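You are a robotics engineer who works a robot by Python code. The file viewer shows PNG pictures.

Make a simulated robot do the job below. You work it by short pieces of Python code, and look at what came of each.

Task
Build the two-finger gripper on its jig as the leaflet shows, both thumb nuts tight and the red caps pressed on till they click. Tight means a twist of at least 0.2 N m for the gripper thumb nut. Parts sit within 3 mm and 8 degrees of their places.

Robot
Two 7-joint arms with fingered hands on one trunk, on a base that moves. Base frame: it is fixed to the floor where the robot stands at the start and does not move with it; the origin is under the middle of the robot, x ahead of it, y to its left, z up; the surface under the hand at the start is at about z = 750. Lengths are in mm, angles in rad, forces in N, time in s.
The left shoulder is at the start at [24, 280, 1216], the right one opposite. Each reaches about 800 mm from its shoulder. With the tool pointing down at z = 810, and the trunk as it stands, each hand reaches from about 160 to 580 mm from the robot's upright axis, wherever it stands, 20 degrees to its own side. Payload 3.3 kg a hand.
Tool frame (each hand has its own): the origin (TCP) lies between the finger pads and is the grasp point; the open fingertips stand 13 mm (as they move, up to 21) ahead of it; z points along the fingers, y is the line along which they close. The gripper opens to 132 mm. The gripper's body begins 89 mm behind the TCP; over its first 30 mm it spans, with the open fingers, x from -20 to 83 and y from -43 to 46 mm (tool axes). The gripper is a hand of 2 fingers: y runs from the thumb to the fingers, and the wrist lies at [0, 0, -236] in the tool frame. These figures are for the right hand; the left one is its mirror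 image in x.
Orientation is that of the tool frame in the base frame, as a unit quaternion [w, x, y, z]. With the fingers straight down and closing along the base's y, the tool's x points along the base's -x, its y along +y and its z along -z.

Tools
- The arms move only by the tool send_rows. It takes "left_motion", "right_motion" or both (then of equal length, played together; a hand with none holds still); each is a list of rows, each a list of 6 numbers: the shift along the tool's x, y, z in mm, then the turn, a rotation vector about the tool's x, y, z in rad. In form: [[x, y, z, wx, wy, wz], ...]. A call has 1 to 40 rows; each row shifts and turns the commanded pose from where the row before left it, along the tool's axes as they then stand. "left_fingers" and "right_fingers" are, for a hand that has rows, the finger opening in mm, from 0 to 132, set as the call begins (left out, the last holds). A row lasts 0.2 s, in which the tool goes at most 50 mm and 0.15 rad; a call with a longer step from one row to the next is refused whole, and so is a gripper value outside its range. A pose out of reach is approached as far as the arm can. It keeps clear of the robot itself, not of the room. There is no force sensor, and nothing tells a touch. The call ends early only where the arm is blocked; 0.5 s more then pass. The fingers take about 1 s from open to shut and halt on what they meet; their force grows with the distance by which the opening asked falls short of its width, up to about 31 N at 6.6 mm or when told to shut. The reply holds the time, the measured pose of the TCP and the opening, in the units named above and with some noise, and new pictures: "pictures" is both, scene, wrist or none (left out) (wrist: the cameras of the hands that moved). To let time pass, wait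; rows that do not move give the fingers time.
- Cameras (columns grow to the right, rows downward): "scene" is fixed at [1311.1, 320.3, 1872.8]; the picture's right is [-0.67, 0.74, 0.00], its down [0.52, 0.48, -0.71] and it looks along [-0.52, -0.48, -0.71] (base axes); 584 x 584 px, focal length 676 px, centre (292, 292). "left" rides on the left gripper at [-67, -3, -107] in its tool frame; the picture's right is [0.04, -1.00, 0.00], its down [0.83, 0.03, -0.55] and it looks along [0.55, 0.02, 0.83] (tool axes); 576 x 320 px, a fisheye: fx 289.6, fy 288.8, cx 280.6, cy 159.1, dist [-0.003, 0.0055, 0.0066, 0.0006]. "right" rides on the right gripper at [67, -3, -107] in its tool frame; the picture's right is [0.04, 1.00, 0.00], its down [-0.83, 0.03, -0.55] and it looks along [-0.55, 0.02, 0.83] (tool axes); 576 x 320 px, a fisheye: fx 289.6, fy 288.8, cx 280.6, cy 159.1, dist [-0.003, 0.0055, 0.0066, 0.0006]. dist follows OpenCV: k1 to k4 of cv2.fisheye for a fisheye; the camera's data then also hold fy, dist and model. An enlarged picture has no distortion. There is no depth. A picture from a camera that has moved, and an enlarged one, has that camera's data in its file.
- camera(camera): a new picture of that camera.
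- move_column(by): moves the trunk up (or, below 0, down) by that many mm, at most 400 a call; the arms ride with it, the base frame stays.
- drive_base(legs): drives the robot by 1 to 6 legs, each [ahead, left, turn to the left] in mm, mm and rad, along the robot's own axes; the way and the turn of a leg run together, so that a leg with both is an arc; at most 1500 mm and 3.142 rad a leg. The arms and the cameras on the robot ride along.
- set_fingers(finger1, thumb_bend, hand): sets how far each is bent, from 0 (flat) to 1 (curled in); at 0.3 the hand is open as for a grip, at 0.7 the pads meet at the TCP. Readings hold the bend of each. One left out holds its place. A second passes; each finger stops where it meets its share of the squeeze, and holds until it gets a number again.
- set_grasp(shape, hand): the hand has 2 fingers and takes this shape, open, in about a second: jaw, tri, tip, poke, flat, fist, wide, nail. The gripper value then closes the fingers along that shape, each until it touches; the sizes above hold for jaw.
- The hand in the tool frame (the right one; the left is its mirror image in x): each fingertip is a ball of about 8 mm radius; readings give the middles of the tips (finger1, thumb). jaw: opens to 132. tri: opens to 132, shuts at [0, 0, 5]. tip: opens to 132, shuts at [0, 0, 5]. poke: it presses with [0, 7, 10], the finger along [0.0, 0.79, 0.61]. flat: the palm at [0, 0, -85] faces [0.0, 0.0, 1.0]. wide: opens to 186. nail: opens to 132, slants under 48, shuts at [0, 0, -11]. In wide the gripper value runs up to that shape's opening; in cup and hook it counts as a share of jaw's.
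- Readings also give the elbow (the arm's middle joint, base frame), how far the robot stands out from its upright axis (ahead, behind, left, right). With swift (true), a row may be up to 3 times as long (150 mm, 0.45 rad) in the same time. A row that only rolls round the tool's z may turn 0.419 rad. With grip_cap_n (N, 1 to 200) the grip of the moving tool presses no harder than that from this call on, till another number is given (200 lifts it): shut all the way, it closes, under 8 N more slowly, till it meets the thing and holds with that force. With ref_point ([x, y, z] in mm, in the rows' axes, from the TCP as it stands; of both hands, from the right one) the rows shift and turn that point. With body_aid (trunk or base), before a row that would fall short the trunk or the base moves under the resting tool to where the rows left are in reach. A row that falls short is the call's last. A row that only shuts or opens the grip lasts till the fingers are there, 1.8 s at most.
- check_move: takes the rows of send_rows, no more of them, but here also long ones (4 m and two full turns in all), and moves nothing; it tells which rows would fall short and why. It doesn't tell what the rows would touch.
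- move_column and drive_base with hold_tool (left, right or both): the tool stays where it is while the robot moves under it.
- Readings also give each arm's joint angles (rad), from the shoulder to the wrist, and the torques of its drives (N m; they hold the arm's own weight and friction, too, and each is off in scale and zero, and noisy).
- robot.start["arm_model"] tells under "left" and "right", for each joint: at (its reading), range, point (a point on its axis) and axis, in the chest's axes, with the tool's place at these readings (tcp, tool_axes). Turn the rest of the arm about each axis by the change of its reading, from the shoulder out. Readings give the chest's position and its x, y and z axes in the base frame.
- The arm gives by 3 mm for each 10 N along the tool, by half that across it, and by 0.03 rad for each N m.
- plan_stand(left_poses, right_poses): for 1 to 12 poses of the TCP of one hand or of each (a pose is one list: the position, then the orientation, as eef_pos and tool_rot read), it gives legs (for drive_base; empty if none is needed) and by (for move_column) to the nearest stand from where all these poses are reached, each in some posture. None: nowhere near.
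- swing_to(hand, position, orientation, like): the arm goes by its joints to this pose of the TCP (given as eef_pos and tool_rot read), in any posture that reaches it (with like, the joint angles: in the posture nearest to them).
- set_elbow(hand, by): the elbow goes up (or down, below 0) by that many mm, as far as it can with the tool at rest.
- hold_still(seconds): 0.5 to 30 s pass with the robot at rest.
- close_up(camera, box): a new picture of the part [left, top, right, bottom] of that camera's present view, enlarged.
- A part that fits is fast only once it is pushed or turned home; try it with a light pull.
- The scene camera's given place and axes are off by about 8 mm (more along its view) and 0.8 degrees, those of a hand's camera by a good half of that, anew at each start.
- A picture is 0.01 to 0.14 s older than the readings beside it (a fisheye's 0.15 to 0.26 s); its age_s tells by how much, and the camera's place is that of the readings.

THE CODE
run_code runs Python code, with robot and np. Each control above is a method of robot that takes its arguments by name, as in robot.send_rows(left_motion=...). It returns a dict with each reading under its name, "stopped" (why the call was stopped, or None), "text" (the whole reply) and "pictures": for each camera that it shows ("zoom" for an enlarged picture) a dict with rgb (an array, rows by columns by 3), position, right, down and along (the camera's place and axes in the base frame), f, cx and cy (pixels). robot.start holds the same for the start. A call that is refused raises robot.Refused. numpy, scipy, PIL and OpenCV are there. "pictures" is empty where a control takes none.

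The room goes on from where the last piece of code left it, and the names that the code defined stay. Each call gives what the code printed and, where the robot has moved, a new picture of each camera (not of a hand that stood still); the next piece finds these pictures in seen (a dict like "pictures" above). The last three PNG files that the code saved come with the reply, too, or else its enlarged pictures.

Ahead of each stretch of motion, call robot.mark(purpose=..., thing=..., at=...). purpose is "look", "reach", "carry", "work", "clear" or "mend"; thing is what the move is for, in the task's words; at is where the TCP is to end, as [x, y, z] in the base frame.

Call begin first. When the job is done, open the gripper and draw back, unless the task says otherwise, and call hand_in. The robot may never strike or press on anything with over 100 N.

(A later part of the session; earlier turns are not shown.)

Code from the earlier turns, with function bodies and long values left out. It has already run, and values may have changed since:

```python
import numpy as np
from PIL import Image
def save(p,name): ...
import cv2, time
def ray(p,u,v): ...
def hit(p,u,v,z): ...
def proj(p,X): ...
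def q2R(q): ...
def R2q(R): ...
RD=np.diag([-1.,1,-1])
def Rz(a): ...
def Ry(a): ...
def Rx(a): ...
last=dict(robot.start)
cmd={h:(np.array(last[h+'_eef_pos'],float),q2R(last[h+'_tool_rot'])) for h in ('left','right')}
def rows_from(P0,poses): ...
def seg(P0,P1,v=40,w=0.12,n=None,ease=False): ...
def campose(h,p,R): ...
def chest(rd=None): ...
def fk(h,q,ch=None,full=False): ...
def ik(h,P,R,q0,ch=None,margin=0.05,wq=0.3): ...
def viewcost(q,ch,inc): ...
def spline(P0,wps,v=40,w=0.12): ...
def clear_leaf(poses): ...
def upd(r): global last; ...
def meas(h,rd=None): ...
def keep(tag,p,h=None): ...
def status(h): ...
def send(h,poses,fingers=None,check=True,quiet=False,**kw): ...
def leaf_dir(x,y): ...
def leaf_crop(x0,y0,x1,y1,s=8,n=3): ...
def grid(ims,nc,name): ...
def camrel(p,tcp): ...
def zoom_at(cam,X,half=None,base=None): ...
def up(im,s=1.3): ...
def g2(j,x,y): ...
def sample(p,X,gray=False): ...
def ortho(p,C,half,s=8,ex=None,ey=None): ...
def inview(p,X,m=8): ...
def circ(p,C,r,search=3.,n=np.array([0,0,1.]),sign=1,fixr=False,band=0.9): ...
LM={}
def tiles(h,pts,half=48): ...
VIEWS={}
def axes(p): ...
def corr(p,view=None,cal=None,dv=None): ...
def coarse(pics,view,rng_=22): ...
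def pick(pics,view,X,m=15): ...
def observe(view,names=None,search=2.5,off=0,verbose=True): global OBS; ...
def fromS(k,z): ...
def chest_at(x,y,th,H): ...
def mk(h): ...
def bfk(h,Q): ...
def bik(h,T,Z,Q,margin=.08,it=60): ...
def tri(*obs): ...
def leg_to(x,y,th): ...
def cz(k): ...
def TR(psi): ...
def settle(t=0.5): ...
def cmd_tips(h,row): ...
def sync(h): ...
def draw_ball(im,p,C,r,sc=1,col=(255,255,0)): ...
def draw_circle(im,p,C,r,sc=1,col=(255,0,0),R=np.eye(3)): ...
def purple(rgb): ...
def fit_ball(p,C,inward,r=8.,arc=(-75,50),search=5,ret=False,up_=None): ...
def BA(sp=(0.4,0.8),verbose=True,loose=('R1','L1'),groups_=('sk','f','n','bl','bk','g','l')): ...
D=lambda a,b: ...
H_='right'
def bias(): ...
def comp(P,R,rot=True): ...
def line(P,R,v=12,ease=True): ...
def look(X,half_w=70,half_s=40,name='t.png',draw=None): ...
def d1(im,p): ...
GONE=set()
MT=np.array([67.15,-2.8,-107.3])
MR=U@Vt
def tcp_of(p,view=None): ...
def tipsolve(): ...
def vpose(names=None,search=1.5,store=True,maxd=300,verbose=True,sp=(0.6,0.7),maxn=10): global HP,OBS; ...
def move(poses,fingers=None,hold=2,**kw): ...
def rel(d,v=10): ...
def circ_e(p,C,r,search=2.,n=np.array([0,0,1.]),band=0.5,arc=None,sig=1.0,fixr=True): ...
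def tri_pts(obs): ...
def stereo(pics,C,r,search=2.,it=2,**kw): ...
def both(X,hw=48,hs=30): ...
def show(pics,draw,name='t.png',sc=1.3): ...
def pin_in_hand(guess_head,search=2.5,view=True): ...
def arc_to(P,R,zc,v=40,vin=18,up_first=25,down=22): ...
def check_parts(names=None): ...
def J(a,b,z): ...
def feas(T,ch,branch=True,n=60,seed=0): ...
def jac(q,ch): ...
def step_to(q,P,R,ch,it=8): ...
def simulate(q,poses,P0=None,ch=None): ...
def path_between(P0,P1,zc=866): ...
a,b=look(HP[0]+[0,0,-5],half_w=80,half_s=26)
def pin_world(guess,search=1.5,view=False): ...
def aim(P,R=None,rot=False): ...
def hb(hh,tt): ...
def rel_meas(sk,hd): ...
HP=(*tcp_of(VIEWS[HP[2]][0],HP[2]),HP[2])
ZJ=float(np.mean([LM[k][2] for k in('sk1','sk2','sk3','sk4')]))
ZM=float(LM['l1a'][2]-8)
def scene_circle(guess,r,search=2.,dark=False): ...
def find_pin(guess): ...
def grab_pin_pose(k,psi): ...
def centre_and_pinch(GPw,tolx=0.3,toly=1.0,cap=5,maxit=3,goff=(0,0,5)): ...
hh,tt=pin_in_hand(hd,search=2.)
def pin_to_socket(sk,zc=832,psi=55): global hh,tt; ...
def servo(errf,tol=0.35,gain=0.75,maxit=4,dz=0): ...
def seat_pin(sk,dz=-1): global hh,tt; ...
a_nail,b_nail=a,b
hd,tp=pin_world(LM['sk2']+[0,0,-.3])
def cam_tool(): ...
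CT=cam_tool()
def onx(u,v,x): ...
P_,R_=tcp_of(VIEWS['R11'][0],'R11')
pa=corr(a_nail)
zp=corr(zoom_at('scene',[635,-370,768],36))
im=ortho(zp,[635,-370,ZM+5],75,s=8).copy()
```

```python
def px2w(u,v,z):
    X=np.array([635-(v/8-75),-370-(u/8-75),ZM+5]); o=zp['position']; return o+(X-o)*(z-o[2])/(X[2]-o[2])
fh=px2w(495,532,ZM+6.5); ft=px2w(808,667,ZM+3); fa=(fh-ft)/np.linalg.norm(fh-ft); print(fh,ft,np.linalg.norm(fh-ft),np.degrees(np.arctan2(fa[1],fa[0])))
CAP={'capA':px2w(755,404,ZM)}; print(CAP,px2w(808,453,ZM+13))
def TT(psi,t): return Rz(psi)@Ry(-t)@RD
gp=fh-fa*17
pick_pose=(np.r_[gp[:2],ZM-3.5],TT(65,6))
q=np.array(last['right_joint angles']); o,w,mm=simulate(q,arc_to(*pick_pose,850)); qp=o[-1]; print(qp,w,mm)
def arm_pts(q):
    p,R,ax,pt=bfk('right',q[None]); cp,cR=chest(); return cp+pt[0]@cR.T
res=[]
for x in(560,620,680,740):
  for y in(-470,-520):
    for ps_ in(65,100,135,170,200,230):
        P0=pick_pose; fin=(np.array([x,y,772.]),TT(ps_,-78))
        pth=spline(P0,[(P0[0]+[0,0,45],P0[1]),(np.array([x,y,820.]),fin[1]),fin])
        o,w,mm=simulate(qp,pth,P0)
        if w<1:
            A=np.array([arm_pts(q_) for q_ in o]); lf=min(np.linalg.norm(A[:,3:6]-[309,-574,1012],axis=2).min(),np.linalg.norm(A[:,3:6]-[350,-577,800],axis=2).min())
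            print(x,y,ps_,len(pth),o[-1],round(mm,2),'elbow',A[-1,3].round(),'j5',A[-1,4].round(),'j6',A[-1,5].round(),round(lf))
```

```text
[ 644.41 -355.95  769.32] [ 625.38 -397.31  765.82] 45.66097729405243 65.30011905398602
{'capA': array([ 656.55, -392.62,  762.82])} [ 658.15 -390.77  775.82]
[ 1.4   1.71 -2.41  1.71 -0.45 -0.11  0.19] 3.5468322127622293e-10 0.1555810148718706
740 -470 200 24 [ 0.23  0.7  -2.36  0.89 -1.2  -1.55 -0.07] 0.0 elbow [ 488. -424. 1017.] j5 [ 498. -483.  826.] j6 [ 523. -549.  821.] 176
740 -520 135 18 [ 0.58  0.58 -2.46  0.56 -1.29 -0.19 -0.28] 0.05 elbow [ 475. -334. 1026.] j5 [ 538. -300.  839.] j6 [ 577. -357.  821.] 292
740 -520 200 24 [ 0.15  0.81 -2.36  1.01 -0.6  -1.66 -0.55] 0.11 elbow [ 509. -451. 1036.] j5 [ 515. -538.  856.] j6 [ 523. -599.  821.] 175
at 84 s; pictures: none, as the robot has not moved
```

```python
for t in(40,55):
  for psi in(70,81):
    P1=(np.array([615,-421,766.]),TT(psi,t)); pth=spline(pick_pose,[(pick_pose[0]+[0,-30,45],TT(psi,t/2)),(P1[0]+[0,-15,20],P1[1]),P1])
    o,w,mm=simulate(qp,pth,pick_pose); q1=o[-1]; print('pick',t,psi,q1,round(w,1),round(mm,2),arm_pts(q1)[3:6].round().tolist())
    if w>1: continue
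    for ps2 in range(-30,300,30):
        fin=(LM['sk3']+[0,0,25],TT(ps2,t-90)); mid=(np.array([520,-260,850.]),TT((psi+ps2)/2,t-45))
        pth=spline(P1,[(P1[0]+[0,0,45],P1[1]),mid,(fin[0]+[0,0,40],fin[1]),fin]); o,w,mm=simulate(q1,pth,P1)
        if w<1: print('     ins',ps2,len(pth),o[-1],round(mm,2),arm_pts(o[-1])[3:6].round().tolist())
```

```text
pick 40 70 [ 1.88  2.57 -2.57  1.66 -0.28  0.18 -0.78] 8.6 0.0 [[444.0, -671.0, 1161.0], [556.0, -592.0, 1015.0], [576.0, -560.0, 955.0]]
pick 40 81 [ 1.91  2.53 -2.56  1.55 -0.37  0.33 -0.95] 0.0 0.0 [[454.0, -664.0, 1156.0], [574.0, -597.0, 1010.0], [591.0, -571.0, 947.0]]
     ins -30 23 [ 1.05  0.99 -1.89  1.39 -0.15  0.48  2.41] 0.01 [[565.0, -316.0, 1151.0], [543.0, -181.0, 1005.0], [526.0, -143.0, 948.0]]
     ins 0 20 [ 1.16  0.55 -2.01  0.62 -0.7   1.14  1.77] 0.02 [[482.0, -219.0, 1132.0], [532.0, -65.0, 1015.0], [550.0, -52.0, 948.0]]
     ins 210 25 [ 1.33 -0.24 -2.57  1.4  -1.45 -0.48 -0.29] 0.0 [[275.0, -151.0, 1159.0], [160.0, -136.0, 995.0], [212.0, -143.0, 948.0]]
pick 55 70 [ 2.02  2.57 -2.57  1.34 -0.31  0.58 -0.9 ] 34.1 0.0 [[447.0, -657.0, 1131.0], [580.0, -619.0, 987.0], [607.0, -598.0, 925.0]]
pick 55 81 [ 2.1   2.57 -2.57  1.18 -0.49  0.75 -1.17] 12.0 0.0 [[449.0, -645.0, 1113.0], [588.0, -627.0, 971.0], [607.0, -613.0, 904.0]]
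at 84 s; pictures: none, as the robot has not moved
```

```python
def yt_path(P0,a0,P1,a1,zmid,n=None,lift=35,drop=30):
    """path with yaw and tilt blended separately"""
    p0=np.asarray(P0,float);p1=np.asarray(P1,float)
    n=n or int(np.ceil(max(np.hypot(a1[0]-a0[0],a1[1]-a0[1])*1.15/8.0,np.linalg.norm(p1-p0)/30)))
    out=[]
    if lift: out+=seg((p0,TT(*a0)),(p0+[0,0,lift],TT(*a0)),v=9)
    A=p0+[0,0,lift];B=p1+[0,0,drop]
    for s in np.arange(1,n+1)/n:
        p=A+(B-A)*s; p[2]+=max(0,zmid-(A[2]+B[2])/2)*np.sin(np.pi*s)
        out.append((p,TT(a0[0]+(a1[0]-a0[0])*s,a0[1]+(a1[1]-a0[1])*s)))
    if drop: out+=seg(out[-1],(p1,TT(*a1)),v=12)
    return out
res=[]
for x in(660,700,740,780):
  for y in(-490,-530,-580):
    for ps_ in(150,170,190,210,230):
        F=np.array([x,y,772.]); pth=yt_path(pick_pose[0],(65,6),F,(ps_,-77),840)
        o,w,mm=simulate(qp,pth,pick_pose)
        if w<1:
            back=yt_path(F,(ps_,-77),F+[0,0,20],(ps_-60,0),850,lift=50,drop=25); o2,w2,mm2=simulate(o[-1],back,pth[-1])
            o3,w3,mm3=simulate(o2[-1],path_between(back[-1],(LM['sk3']+[0,0,40],TR(55)),840),back[-1])
            A=np.array([arm_pts(q_) for q_ in o]); 
            print(x,y,ps_,len(pth),o[-1],round(mm,2),A[-1,3:6].round().tolist(),'| back',round(w2,1),round(mm2,2),o2[-1],'| jig',round(w3,1),round(mm3,2))
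```

```text
700 -580 150 25 [ 0.49  0.64 -2.48  1.09 -1.37 -0.61  0.23] 0.0 [[487.0, -362.0, 1025.0], [470.0, -401.0, 829.0], [501.0, -465.0, 825.0]] | back 5.2 0.0 [ 1.76  2.19 -2.31  1.2  -0.98  0.1  -1.1 ] | jig 0.0 0.12
700 -580 210 32 [-0.17  0.66 -2.38  0.71 -0.49 -1.73 -0.49] 0.1 [[462.0, -517.0, 1016.0], [486.0, -632.0, 855.0], [501.0, -695.0, 825.0]] | back 131.2 0.0 [ 0.24  0.99 -2.57  1.89 -1.47 -2.01  1.12] | jig 130.7 0.0
740 -490 150 25 [ 0.63  0.65 -2.38  0.89 -1.35 -0.59 -0.13] 0.0 [[494.0, -331.0, 1042.0], [512.0, -313.0, 843.0], [541.0, -375.0, 825.0]] | back 0.0 0.0 [ 1.95  1.94 -2.48  1.07 -1.01  0.14 -0.94] | jig 0.0 0.05
740 -490 210 32 [ 0.18  0.77 -2.55  0.95 -0.57 -1.69 -0.51] 0.0 [[503.0, -446.0, 1030.0], [524.0, -544.0, 857.0], [541.0, -605.0, 825.0]] | back 78.1 0.0 [ 0.84  1.72 -2.1   1.24 -0.33  0.41 -1.43] | jig 0.0 0.01
740 -530 150 25 [ 0.57  0.7  -2.37  0.94 -1.32 -0.64 -0.07] 0.03 [[501.0, -351.0, 1040.0], [514.0, -351.0, 841.0], [541.0, -415.0, 825.0]] | back 0.0 0.0 [ 1.83  1.97 -2.47  1.05 -0.92  0.23 -0.97] | jig 0.0 0.2
740 -580 150 25 [ 0.46  0.74 -2.37  0.97 -1.26 -0.69 -0.02] 0.08 [[506.0, -377.0, 1037.0], [517.0, -399.0, 838.0], [541.0, -465.0, 825.0]] | back 0.0 0.0 [ 1.71  1.98 -2.57  0.98 -0.76  0.39 -0.97] | jig 0.0 0.15
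740 -580 170 27 [ 0.27  0.69 -2.39  0.95 -1.28 -1.03  0.13] 0.01 [[487.0, -414.0, 1016.0], [487.0, -474.0, 825.0], [513.0, -540.0, 825.0]] | back 6.9 0.0 [ 1.71  1.98 -2.57  0.98 -0.76  0.39 -1.32] | jig 0.0 0.15
740 -580 190 29 [ 0.03  0.7  -2.29  0.81 -1.04 -1.44 -0.07] 0.01 [[478.0, -470.0, 1014.0], [493.0, -552.0, 832.0], [513.0, -620.0, 825.0]] | back 84.4 0.0 [ 1.71  1.98 -2.56  0.98 -0.77  0.39 -1.67] | jig 0.0 0.15
780 -490 150 25 [ 0.6   0.68 -2.37  0.73 -1.21 -0.57 -0.33] 0.05 [[499.0, -341.0, 1042.0], [551.0, -316.0, 851.0], [581.0, -375.0, 825.0]] | back 0.0 0.0 [ 1.22  1.6  -2.57  0.96 -0.27  0.61 -0.35] | jig 0.0 0.19
780 -490 170 27 [ 0.51  0.75 -2.39  0.96 -1.17 -1.   -0.2 ] 0.07 [[511.0, -369.0, 1043.0], [530.0, -386.0, 845.0], [553.0, -450.0, 825.0]] | back 0.0 0.0 [ 1.22  1.6  -2.57  0.96 -0.27  0.61 -0.7 ] | jig 0.0 0.19
780 -490 190 29 [ 0.35  0.83 -2.4   1.01 -0.84 -1.41 -0.4 ] 0.11 [[521.0, -411.0, 1046.0], [537.0, -467.0, 854.0], [553.0, -530.0, 825.0]] | back 35.6 0.0 [ 1.22  1.6  -2.57  0.96 -0.27  0.61 -1.05] | jig 0.0 0.19
780 -490 210 32 [-0.17  0.83 -2.34  0.53  0.86 -1.33 -1.75] 0.0 [[502.0, -518.0, 1047.0], [586.0, -616.0, 895.0], [581.0, -605.0, 825.0]] | back 4.9 0.0 [ 0.76  1.59 -2.15  0.96 -0.21  0.61 -1.35] | jig 0.0 0.01
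780 -530 150 25 [ 0.54  0.74 -2.36  0.79 -1.17 -0.62 -0.27] 0.07 [[508.0, -360.0, 1044.0], [554.0, -354.0, 849.0], [581.0, -415.0, 825.0]] | back 0.0 0.0 [ 0.79  1.55 -2.57  0.89  0.28  0.65  0.02] | jig 0.0 0.0
780 -530 170 27 [ 0.41  0.78 -2.37  0.95 -1.12 -1.04 -0.17] 0.1 [[512.0, -392.0, 1040.0], [532.0, -425.0, 843.0], [553.0, -490.0, 825.0]] | back 0.0 0.0 [ 0.79  1.55 -2.57  0.89  0.28  0.65 -0.33] | jig 0.0 0.01
780 -530 190 29 [ 0.23  0.86 -2.36  0.99 -0.62 -1.45 -0.54] 0.14 [[522.0, -438.0, 1047.0], [542.0, -511.0, 862.0], [553.0, -570.0, 825.0]] | back 56.1 0.0 [ 0.79  1.55 -2.57  0.89  0.28  0.65 -0.68] | jig 0.0 0.02
780 -530 210 32 [-0.3   0.76 -2.29  0.36  0.64 -1.32 -1.48] 0.0 [[480.0, -544.0, 1043.0], [576.0, -641.0, 896.0], [581.0, -645.0, 825.0]] | back 2.9 0.0 [ 0.65  1.56 -2.4   0.89  0.25  0.65 -1.06] | jig 0.0 0.0
780 -580 150 25 [ 0.44  0.78 -2.34  0.82 -1.1  -0.66 -0.22] 0.11 [[513.0, -386.0, 1042.0], [556.0, -402.0, 847.0], [581.0, -465.0, 825.0]] | back 7.5 0.0 [-0.47  1.32 -1.69  0.41  0.83  0.71  0.48] | jig 102.6 0.0
780 -580 170 27 [ 0.27  0.8  -2.33  0.91 -1.01 -1.07 -0.18] 0.14 [[510.0, -422.0, 1035.0], [534.0, -474.0, 843.0], [553.0, -540.0, 825.0]] | back 13.0 0.0 [-0.47  1.32 -1.69  0.4   0.83  0.71  0.13] | jig 102.6 0.0
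780 -580 190 29 [ 0.04  0.88 -2.31  0.91 -0.27 -1.45 -0.76] 0.03 [[518.0, -475.0, 1048.0], [547.0, -569.0, 874.0], [553.0, -620.0, 825.0]] | back 110.4 0.0 [-0.47  1.32 -1.69  0.4   0.83  0.71 -0.22] | jig 102.7 0.0
at 84 s; pictures: none, as the robot has not moved
```

```python
gp=fh-fa*16.7; PSI_F=78.3; Rf=TT(PSI_F,5)
NOFF=np.array([0,-2.0,-4.3])     # middle of the nails' underside in the tool frame
Pf=np.r_[gp[:2],ZM]-Rf@NOFF
robot.mark(purpose='mend',thing='fallen pin',at=[float(x) for x in Pf])
move(arc_to(Pf+[0,0,58],Rf,848),hold=0)
r=upd(robot.set_grasp(shape='nail',hand='right'))
move([cmd[H_]]*3+seg(cmd[H_],(Pf+[0,0,18],Rf),v=12),fingers=17,hold=4); print(last['right_fingertips']); vpose()
def d2(im,p):
    P,R,_=HP
    for t in last['right_fingertips']: draw_ball(im,p,P+R@t,8,1.3)
    q=proj(p,np.array([fh,ft])); cv2.line(im,tuple((q[0]*1.3).astype(int)),tuple((q[1]*1.3).astype(int)),(255,0,0),1)
    for y in(-26,-10,10,26): draw_circle(im,p,P+R@[0,y-2,-12.5]-[0,0,18],8.3,1.3,(0,255,255))
show(both(gp+[0,0,12],hw=100,hs=30),d2)
```

```text
t 87.2 open 18.7 q [ 1.36  1.89 -2.07  1.84 -0.77 -0.1  -0.08] read-cmd [ 0.13  0.5  -1.74]
t 92.9 open 17.4 q [ 1.33  1.76 -2.25  1.75 -0.55 -0.09 -0.06] read-cmd [ 0.23 -0.3  -1.44]
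[[0.2, 16.1, -10.9], [0.0, -17.2, -12.3]]
R34 11 marks rms 0.034 DV [-0.07  1.04  0.76  0.83 -1.36  0.86] | P [ 635.26 -370.25  776.31] P-cmd [-0.31  0.06 -0.22] rot [ 0.1   0.22 -0.  ]
at 93 s; pictures: scene, right, t.png
```

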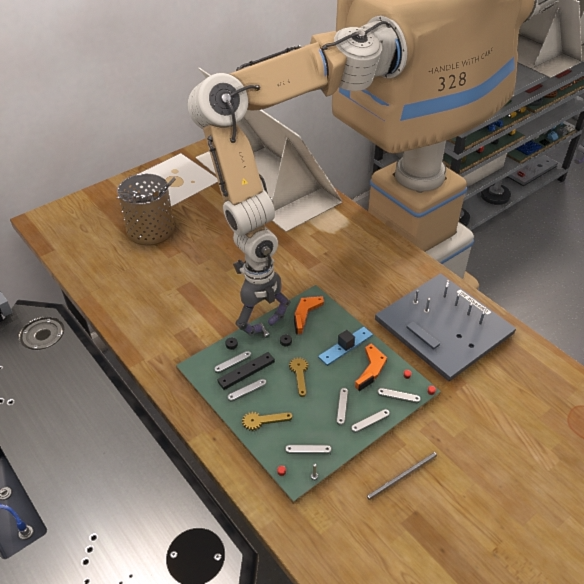

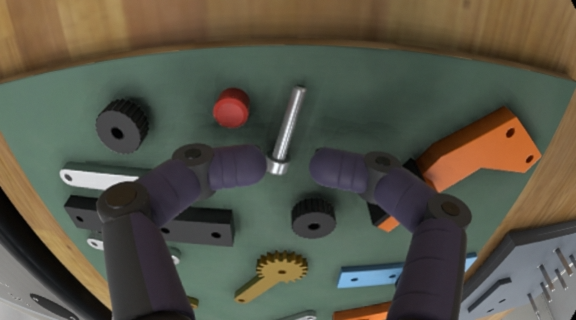

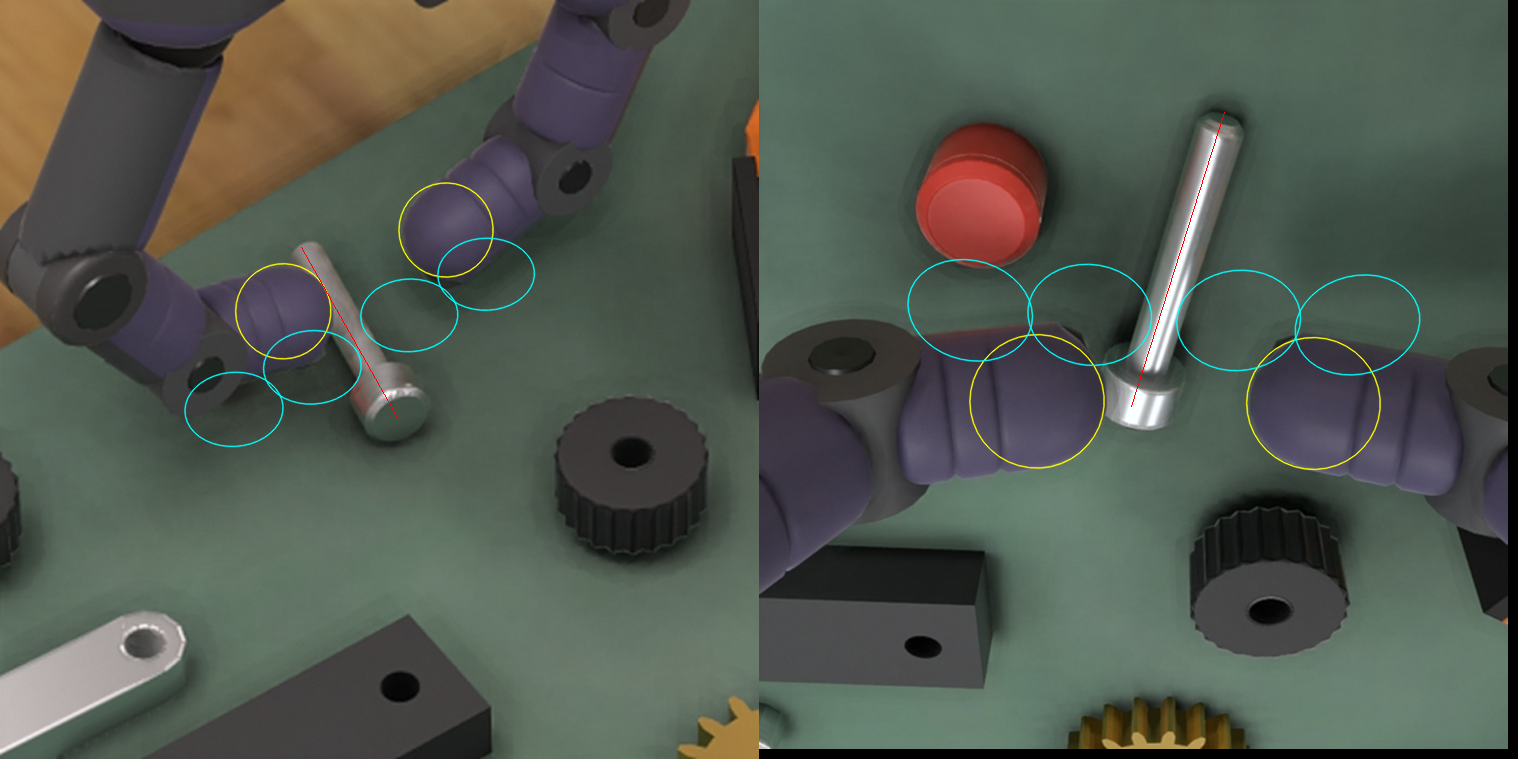

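```python
move(rel(HP[1]@[0,-1.2,0]+[0,0,-18.2],v=5),hold=2)
move([cmd[H_]],fingers=0,hold=0,grip_cap_n=5); print(last['right_fingertips'])
pics0=(corr(zoom_at('scene',gp+[0,0,8],30)),zoom_at('right',gp,70))
move(rel([0,0,16],v=8),hold=4); print(last['right_fingertips']); vpose()
pics=both(gp+[0,0,20],hw=70,hs=30)
grid([up(p['rgb']) for p in (*pics0,*pics)],2,'t.png')
```

```text
t 94.4 open 18.5 q [ 1.27  1.68 -2.32  1.68 -0.42 -0.07 -0.02] read-cmd [ 0.36 -1.45  0.07]
t 95.1 open 10.6 q [ 1.27  1.68 -2.32  1.68 -0.42 -0.06 -0.02] read-cmd [ 0.76 -1.35  0.07]
[[-0.3, 11.4, -11.2], [-0.3, -13.1, -12.0]]
t 96.5 open 0.3 q [ 1.29  1.74 -2.24  1.73 -0.52 -0.08 -0.04] read-cmd [ 1.16  0.25 -1.63]
[[0.6, 4.5, -11.8], [-0.2, -7.3, -12.2]]
R35 12 marks rms 0.048 DV [ 0.71 -1.09 -0.12 -0.14 -0.79 -0.18] | P [ 637.3  -369.68  774.42] P-cmd [0.56 0.86 0.09] rot [0.1  0.22 0.04]
at 97 s; pictures: scene, right, t.png
```

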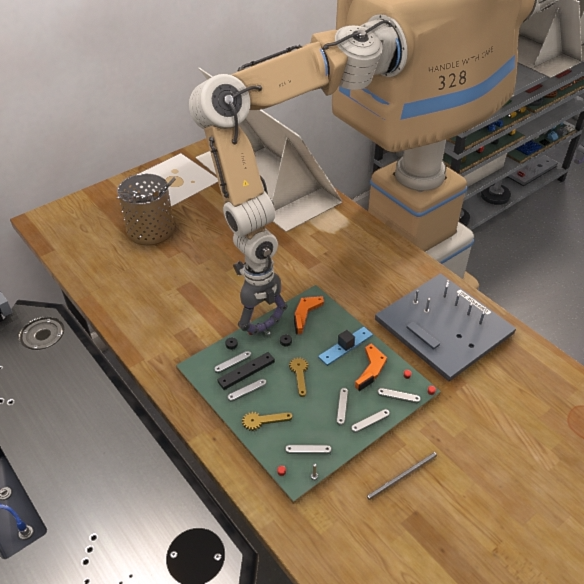

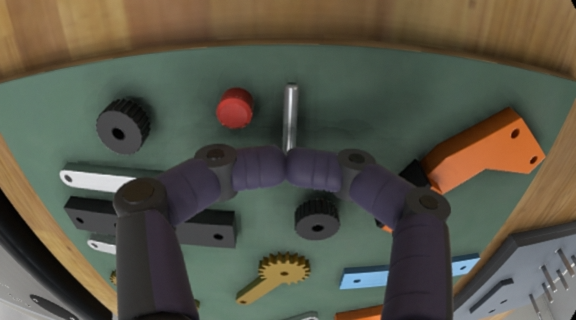

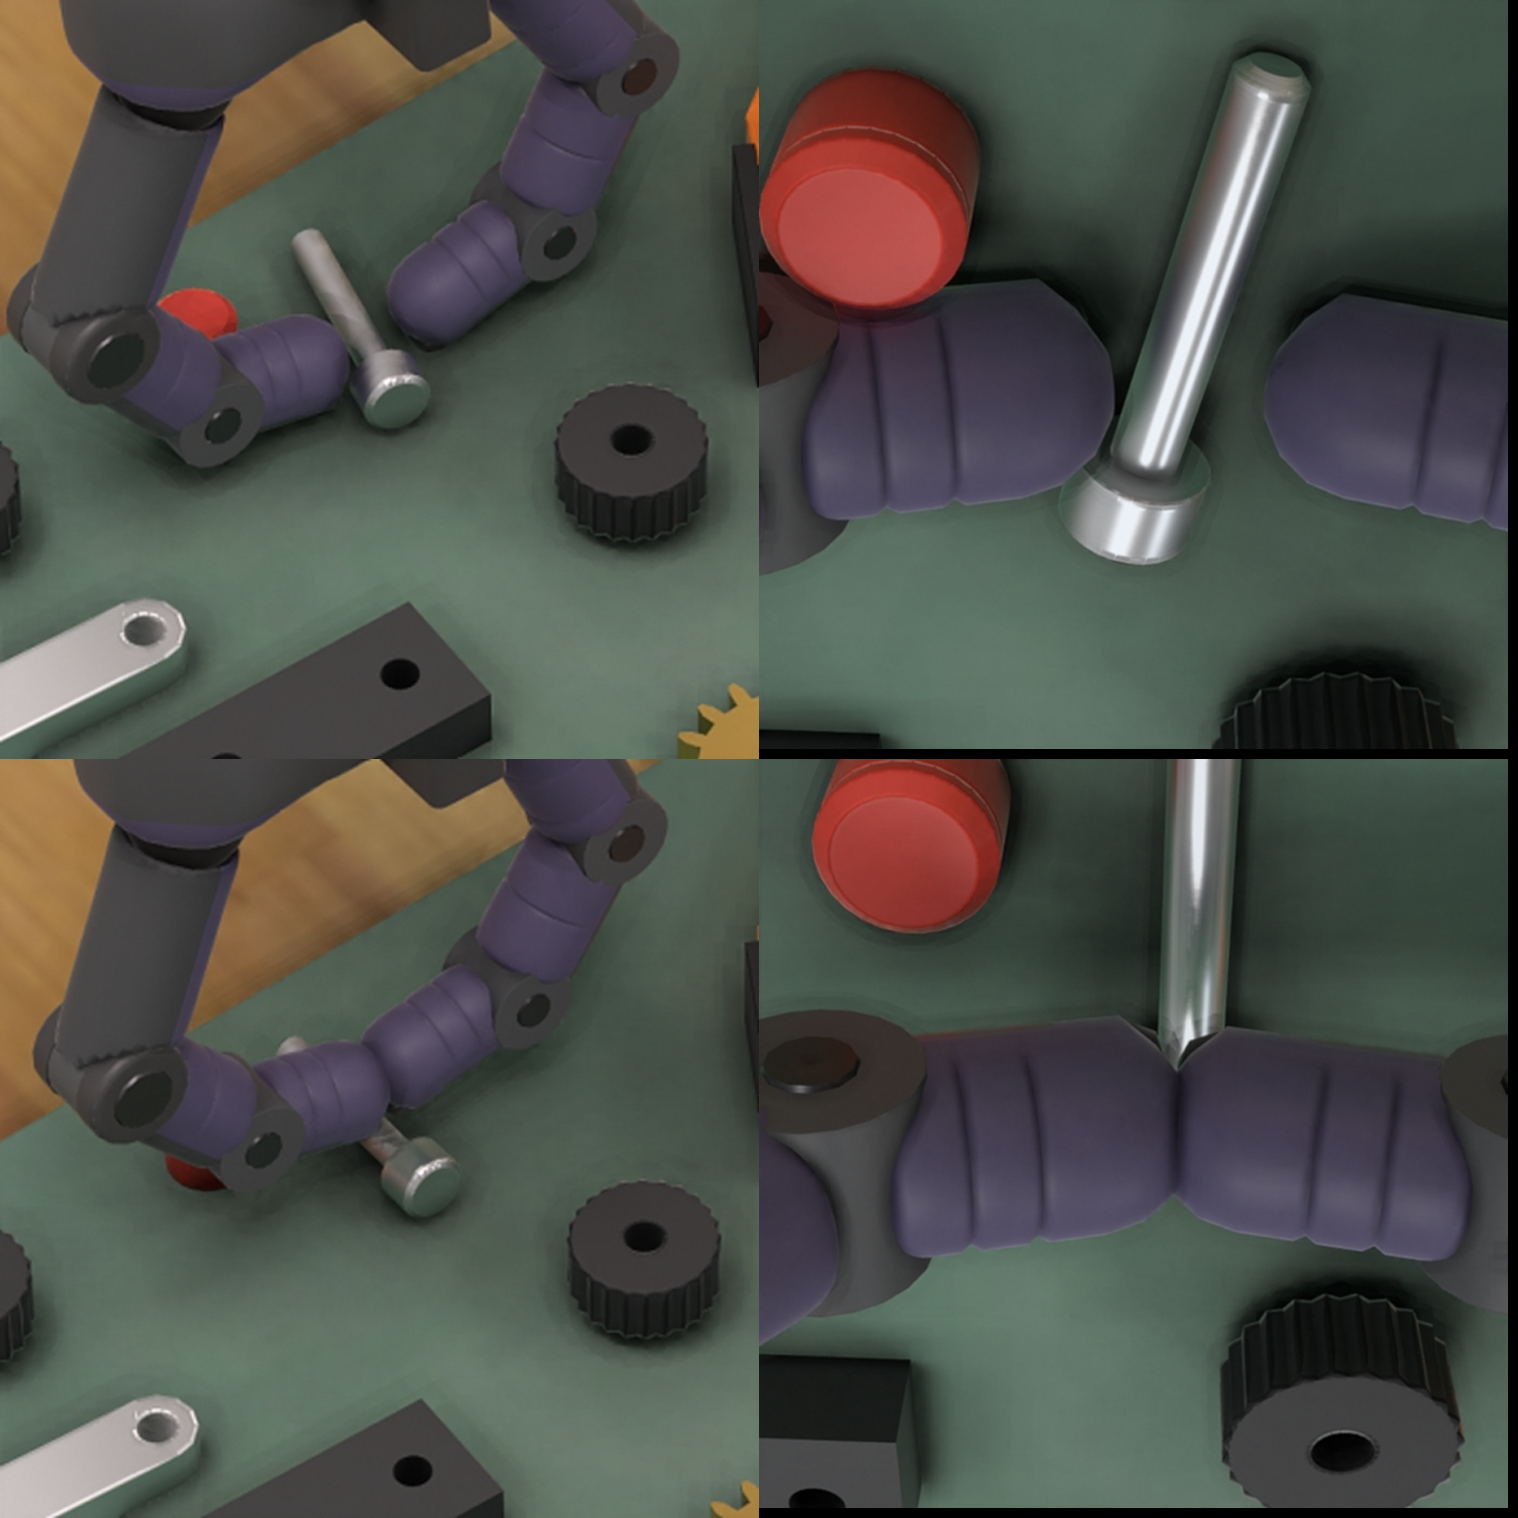

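```python
ps_,pw_=pics
fh2=hit(ps_,434/1.3,(1194-759)/1.3,ZM+6.5); print(fh2,HP[1].T@(fh2-HP[0]))
pw=corr(dict(zoom_at('right',gp+[-8,-25,0],48),hand='right'),HP[2])
base=corr(dict(robot.camera(camera='right')['pictures']['right'],hand='right'),HP[2])
ft2=hit(base,291.5,85,ZM+3); print(ft2,np.linalg.norm(fh2-ft2)); fa2=(fh2-ft2)/np.linalg.norm(fh2-ft2); print(np.degrees(np.arctan2(fa2[1],fa2[0])))
gp=fh2-fa2*18; e=HP[1].T@(np.r_[gp[:2],ZM]-HP[0])-[0,-0.7,-4.3]; print(e)
def d3(im,p):
    q=proj(p,np.array([fh2,ft2])); cv2.line(im,tuple((q[0]*1.3).astype(int)),tuple((q[1]*1.3).astype(int)),(255,0,0),1)
show((ps_,pw),d3)
```

```text
[ 640.46 -354.16  769.32] [-15.33   0.03   6.48]
[ 631.55 -398.    765.82] 44.86686941479095
78.50827337059316
[ 3.12  0.65 15.67]
at 97 s; pictures: t.png
```

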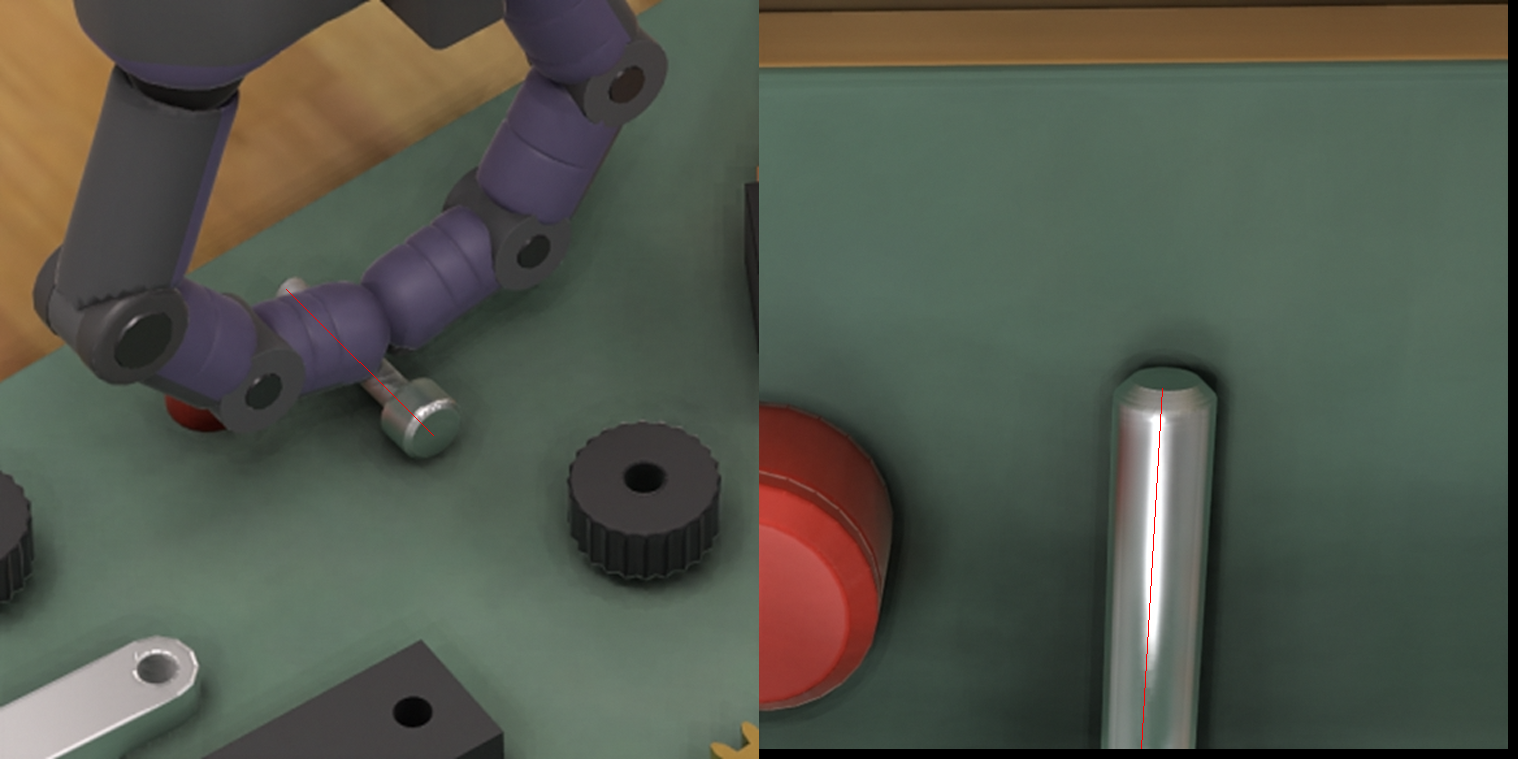

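```python
move([cmd[H_]]*3+rel([-0.5,-0.2,-16.4],v=5),fingers=17,hold=2); print(last['right_fingertips'])
move([cmd[H_]],fingers=0,hold=8,grip_cap_n=5); print(last['right_fingertips'],last['right_bend'])
vpose(); pics=both(gp+[0,0,3],hw=60,hs=26); grid([up(p['rgb']) for p in pics],2,'t.png')
```

```text
t 99.1 open 17.7 q [ 1.22  1.66 -2.29  1.68 -0.4  -0.06 -0.01] read-cmd [ 0.56 -0.45  1.67]
[[0.0, 17.8, -10.7], [0.6, -16.8, -11.6]]
t 101.1 open 3.5 q [ 1.22  1.66 -2.29  1.68 -0.4  -0.06 -0.01] read-cmd [ 0.36 -0.35  1.27]
[[-0.5, 7.8, -12.0], [0.6, -9.4, -12.0]] [0.75, 0.89]
R36 11 marks rms 0.043 DV [-0.03  0.77  0.77 -0.8   0.96 -0.22] | P [ 636.59 -370.34  758.96] P-cmd [0.35 0.4  1.03] rot [0.14 0.24 0.06]
at 101 s; pictures: scene, right, t.png
```

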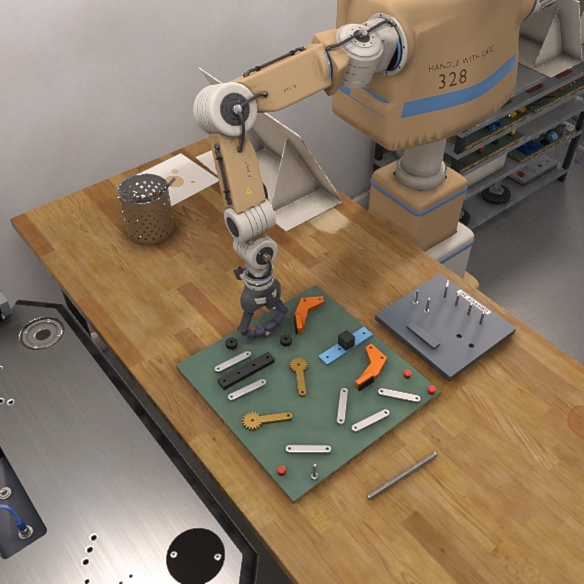

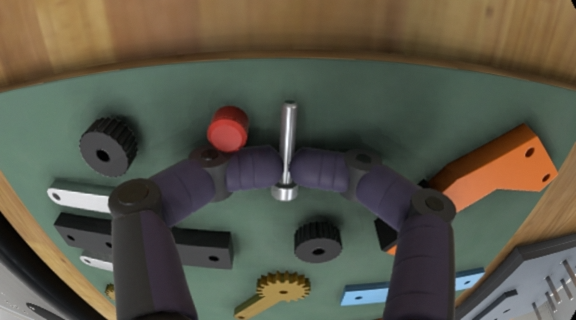

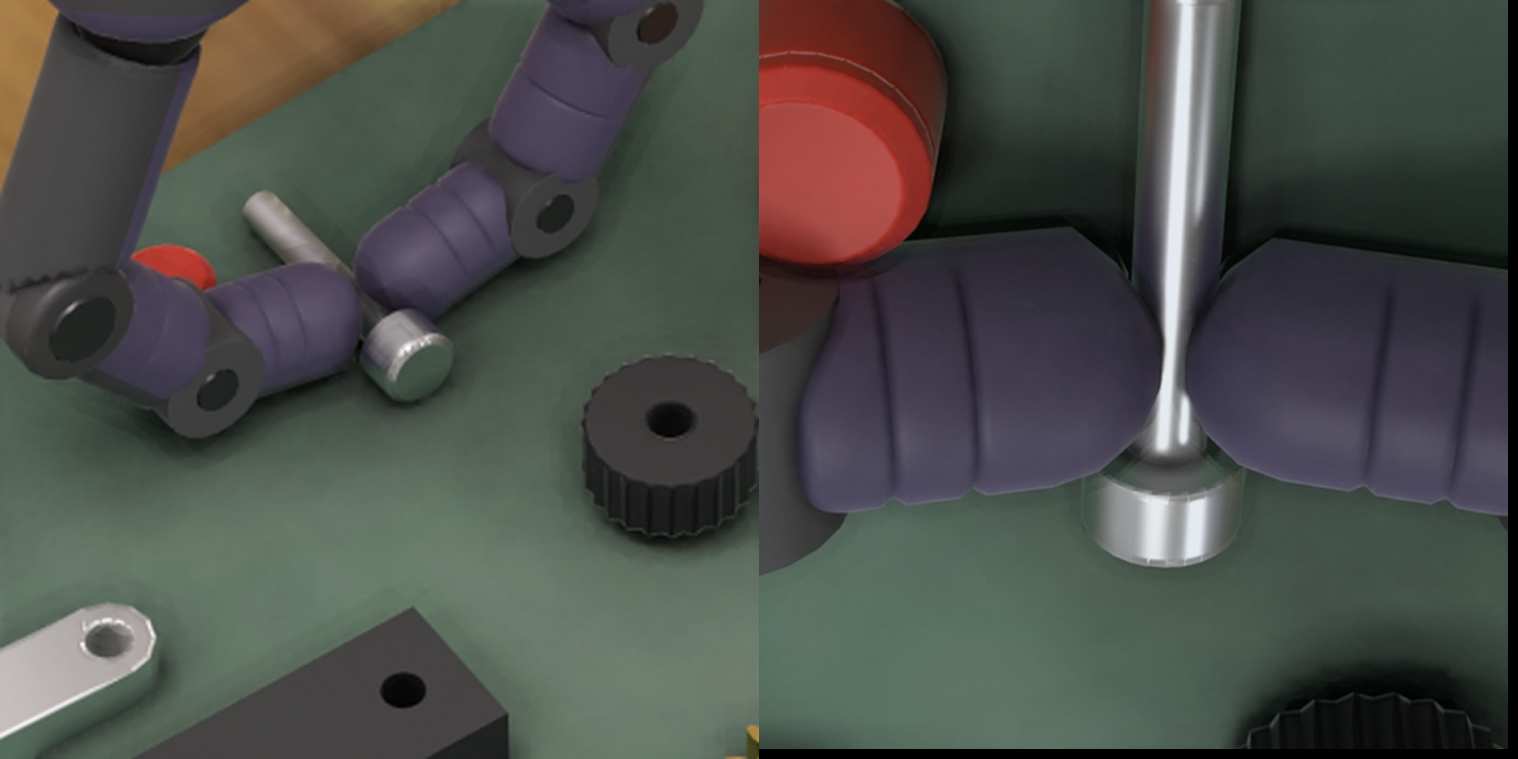

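```python
move(rel([0,0,16],v=6),hold=6); print(last['right_fingertips'],last['right_bend']); vpose()
pics=both(gp+[0,-4,19],hw=70,hs=26); grid([up(p['rgb']) for p in pics],2,'t.png')
```

```text
t 103.0 open 1.3 q [ 1.23  1.72 -2.23  1.72 -0.48 -0.07 -0.03] read-cmd [-0.04  0.85 -2.33]
[[0.7, 7.9, -11.3], [-0.4, -9.2, -11.5]] [0.75, 0.88]
R37 12 marks rms 0.043 DV [ 1.06  0.12 -0.25  0.54  1.96  1.26] | P [ 636.21 -369.66  773.41] P-cmd [-0.03  1.09 -0.52] rot [0.11 0.2  0.02]
at 103 s; pictures: scene, right, t.png
```

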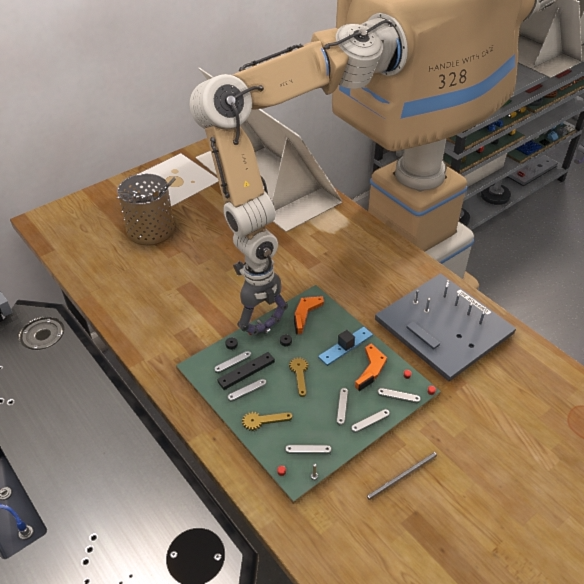

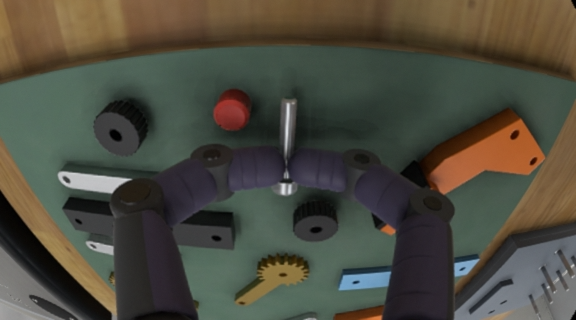

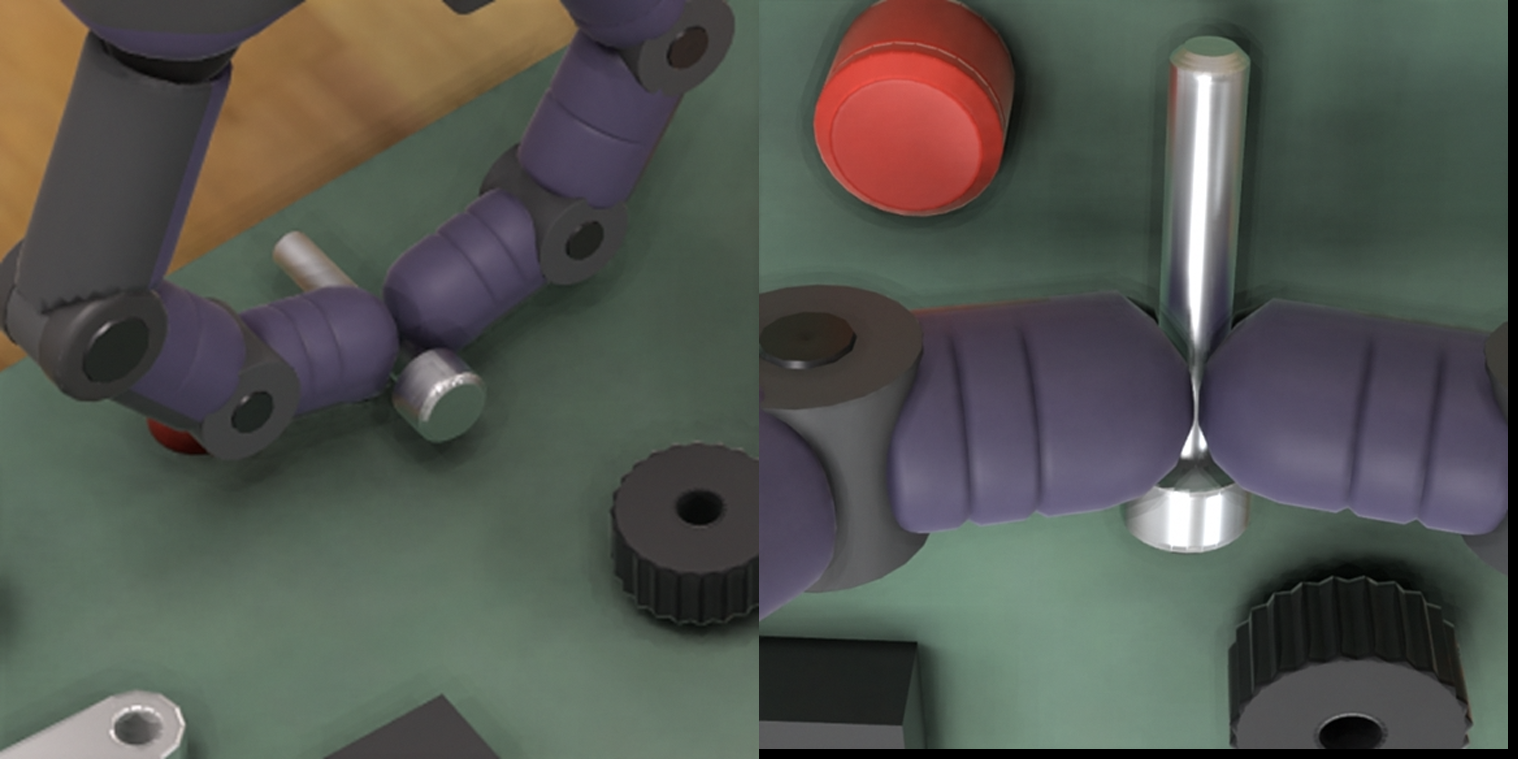

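```python
ps_,pw_=pics
A_,eA=tri((ps_,454/1.3,413/1.3),(pw_,(1187-759)/1.3,513/1.3)); B_,eB=tri((ps_,289/1.3,247/1.3),(pw_,(1210-759)/1.3,48/1.3))
print(HP[1].T@(A_-HP[0]),eA,HP[1].T@(B_-HP[0]),eB,np.linalg.norm(A_-B_))
box=[218,80,358,220]
z0=robot.close_up(camera='right',box=box)['pictures']['zoom']
settle(2.0); print(last['right_opening'],last['right_fingertips'])
z1_=robot.close_up(camera='right',box=box)['pictures']['zoom']
grid([up(z0['rgb']),up(z1_['rgb'])],2,'t.png')
```

```text
[-16.7   -1.02  -4.88] [0.29, 0.29] [27.74 -0.96 -4.97] [0.1, 0.1] 44.44291616069215
1.3 [[0.7, 7.9, -11.3], [-0.4, -9.2, -11.5]]
at 105 s; pictures: scene, t.png
```

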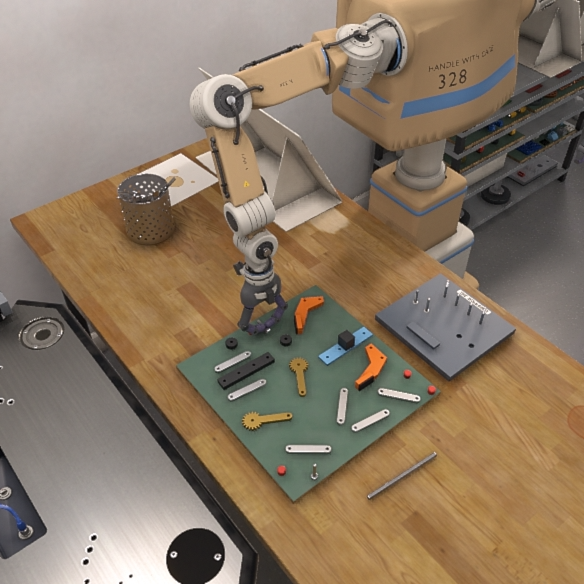

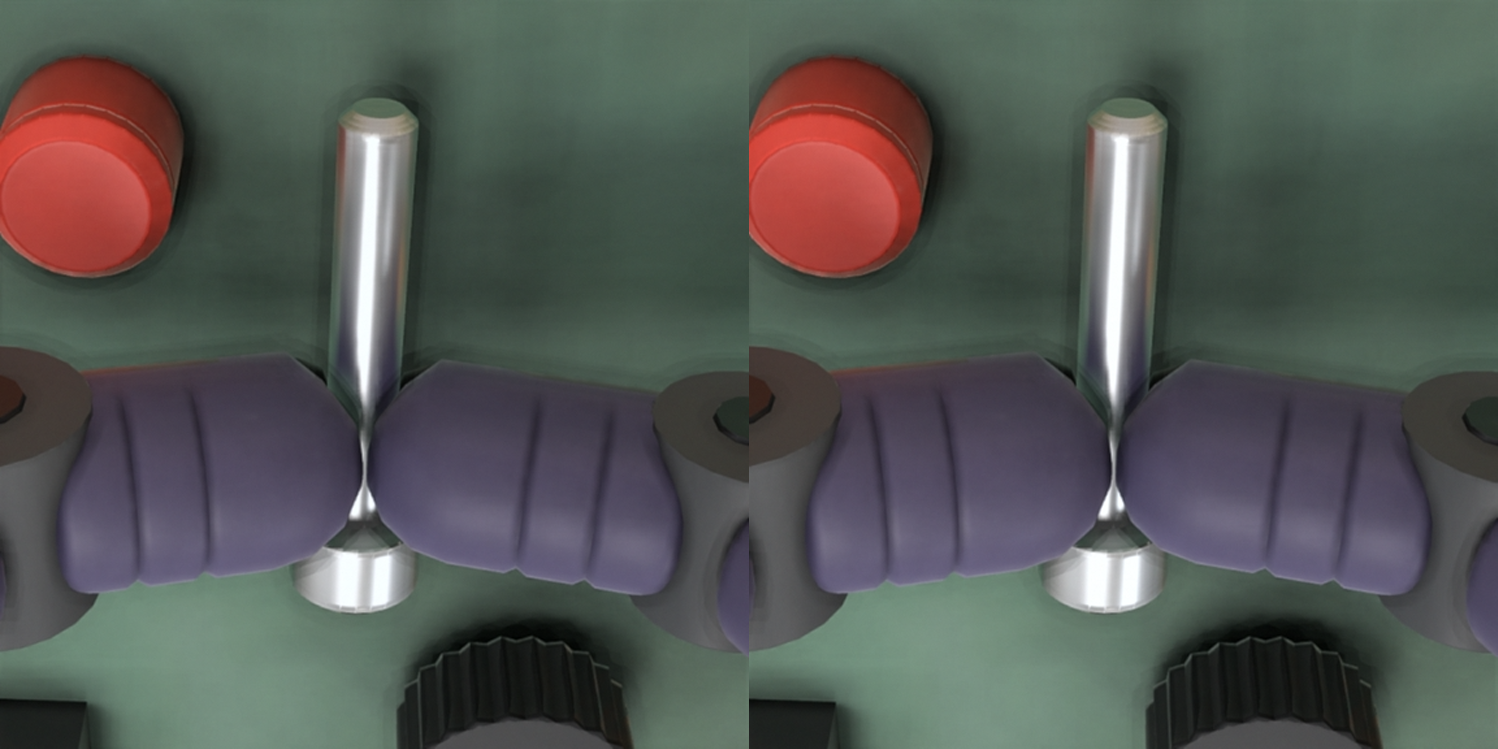

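```python
P,R,_=HP
zs=corr(zoom_at('scene',P+R@[0,0,-170],62))
im=ortho(zs,P+R@[0,0,-150],(120,170),s=3.5,ex=R[:,0],ey=R[:,2]).copy()
for g in range(-120,121,20): cv2.line(im,(int((g+120)*3.5),0),(int((g+120)*3.5),1190),(255,255,0) if g else (255,0,0),1)
for g in range(-300,21,20): cv2.line(im,(0,int((g+320)*3.5)),(25,int((g+320)*3.5)),(255,255,0),1)
grid([up(zs['rgb'],1.6),im],2,'t.png'); print(R.T@(zs['position']-P)/np.linalg.norm(zs['position']-P))
```

```text
[-0.62 -0.35 -0.7 ]
at 105 s; pictures: t.png
```

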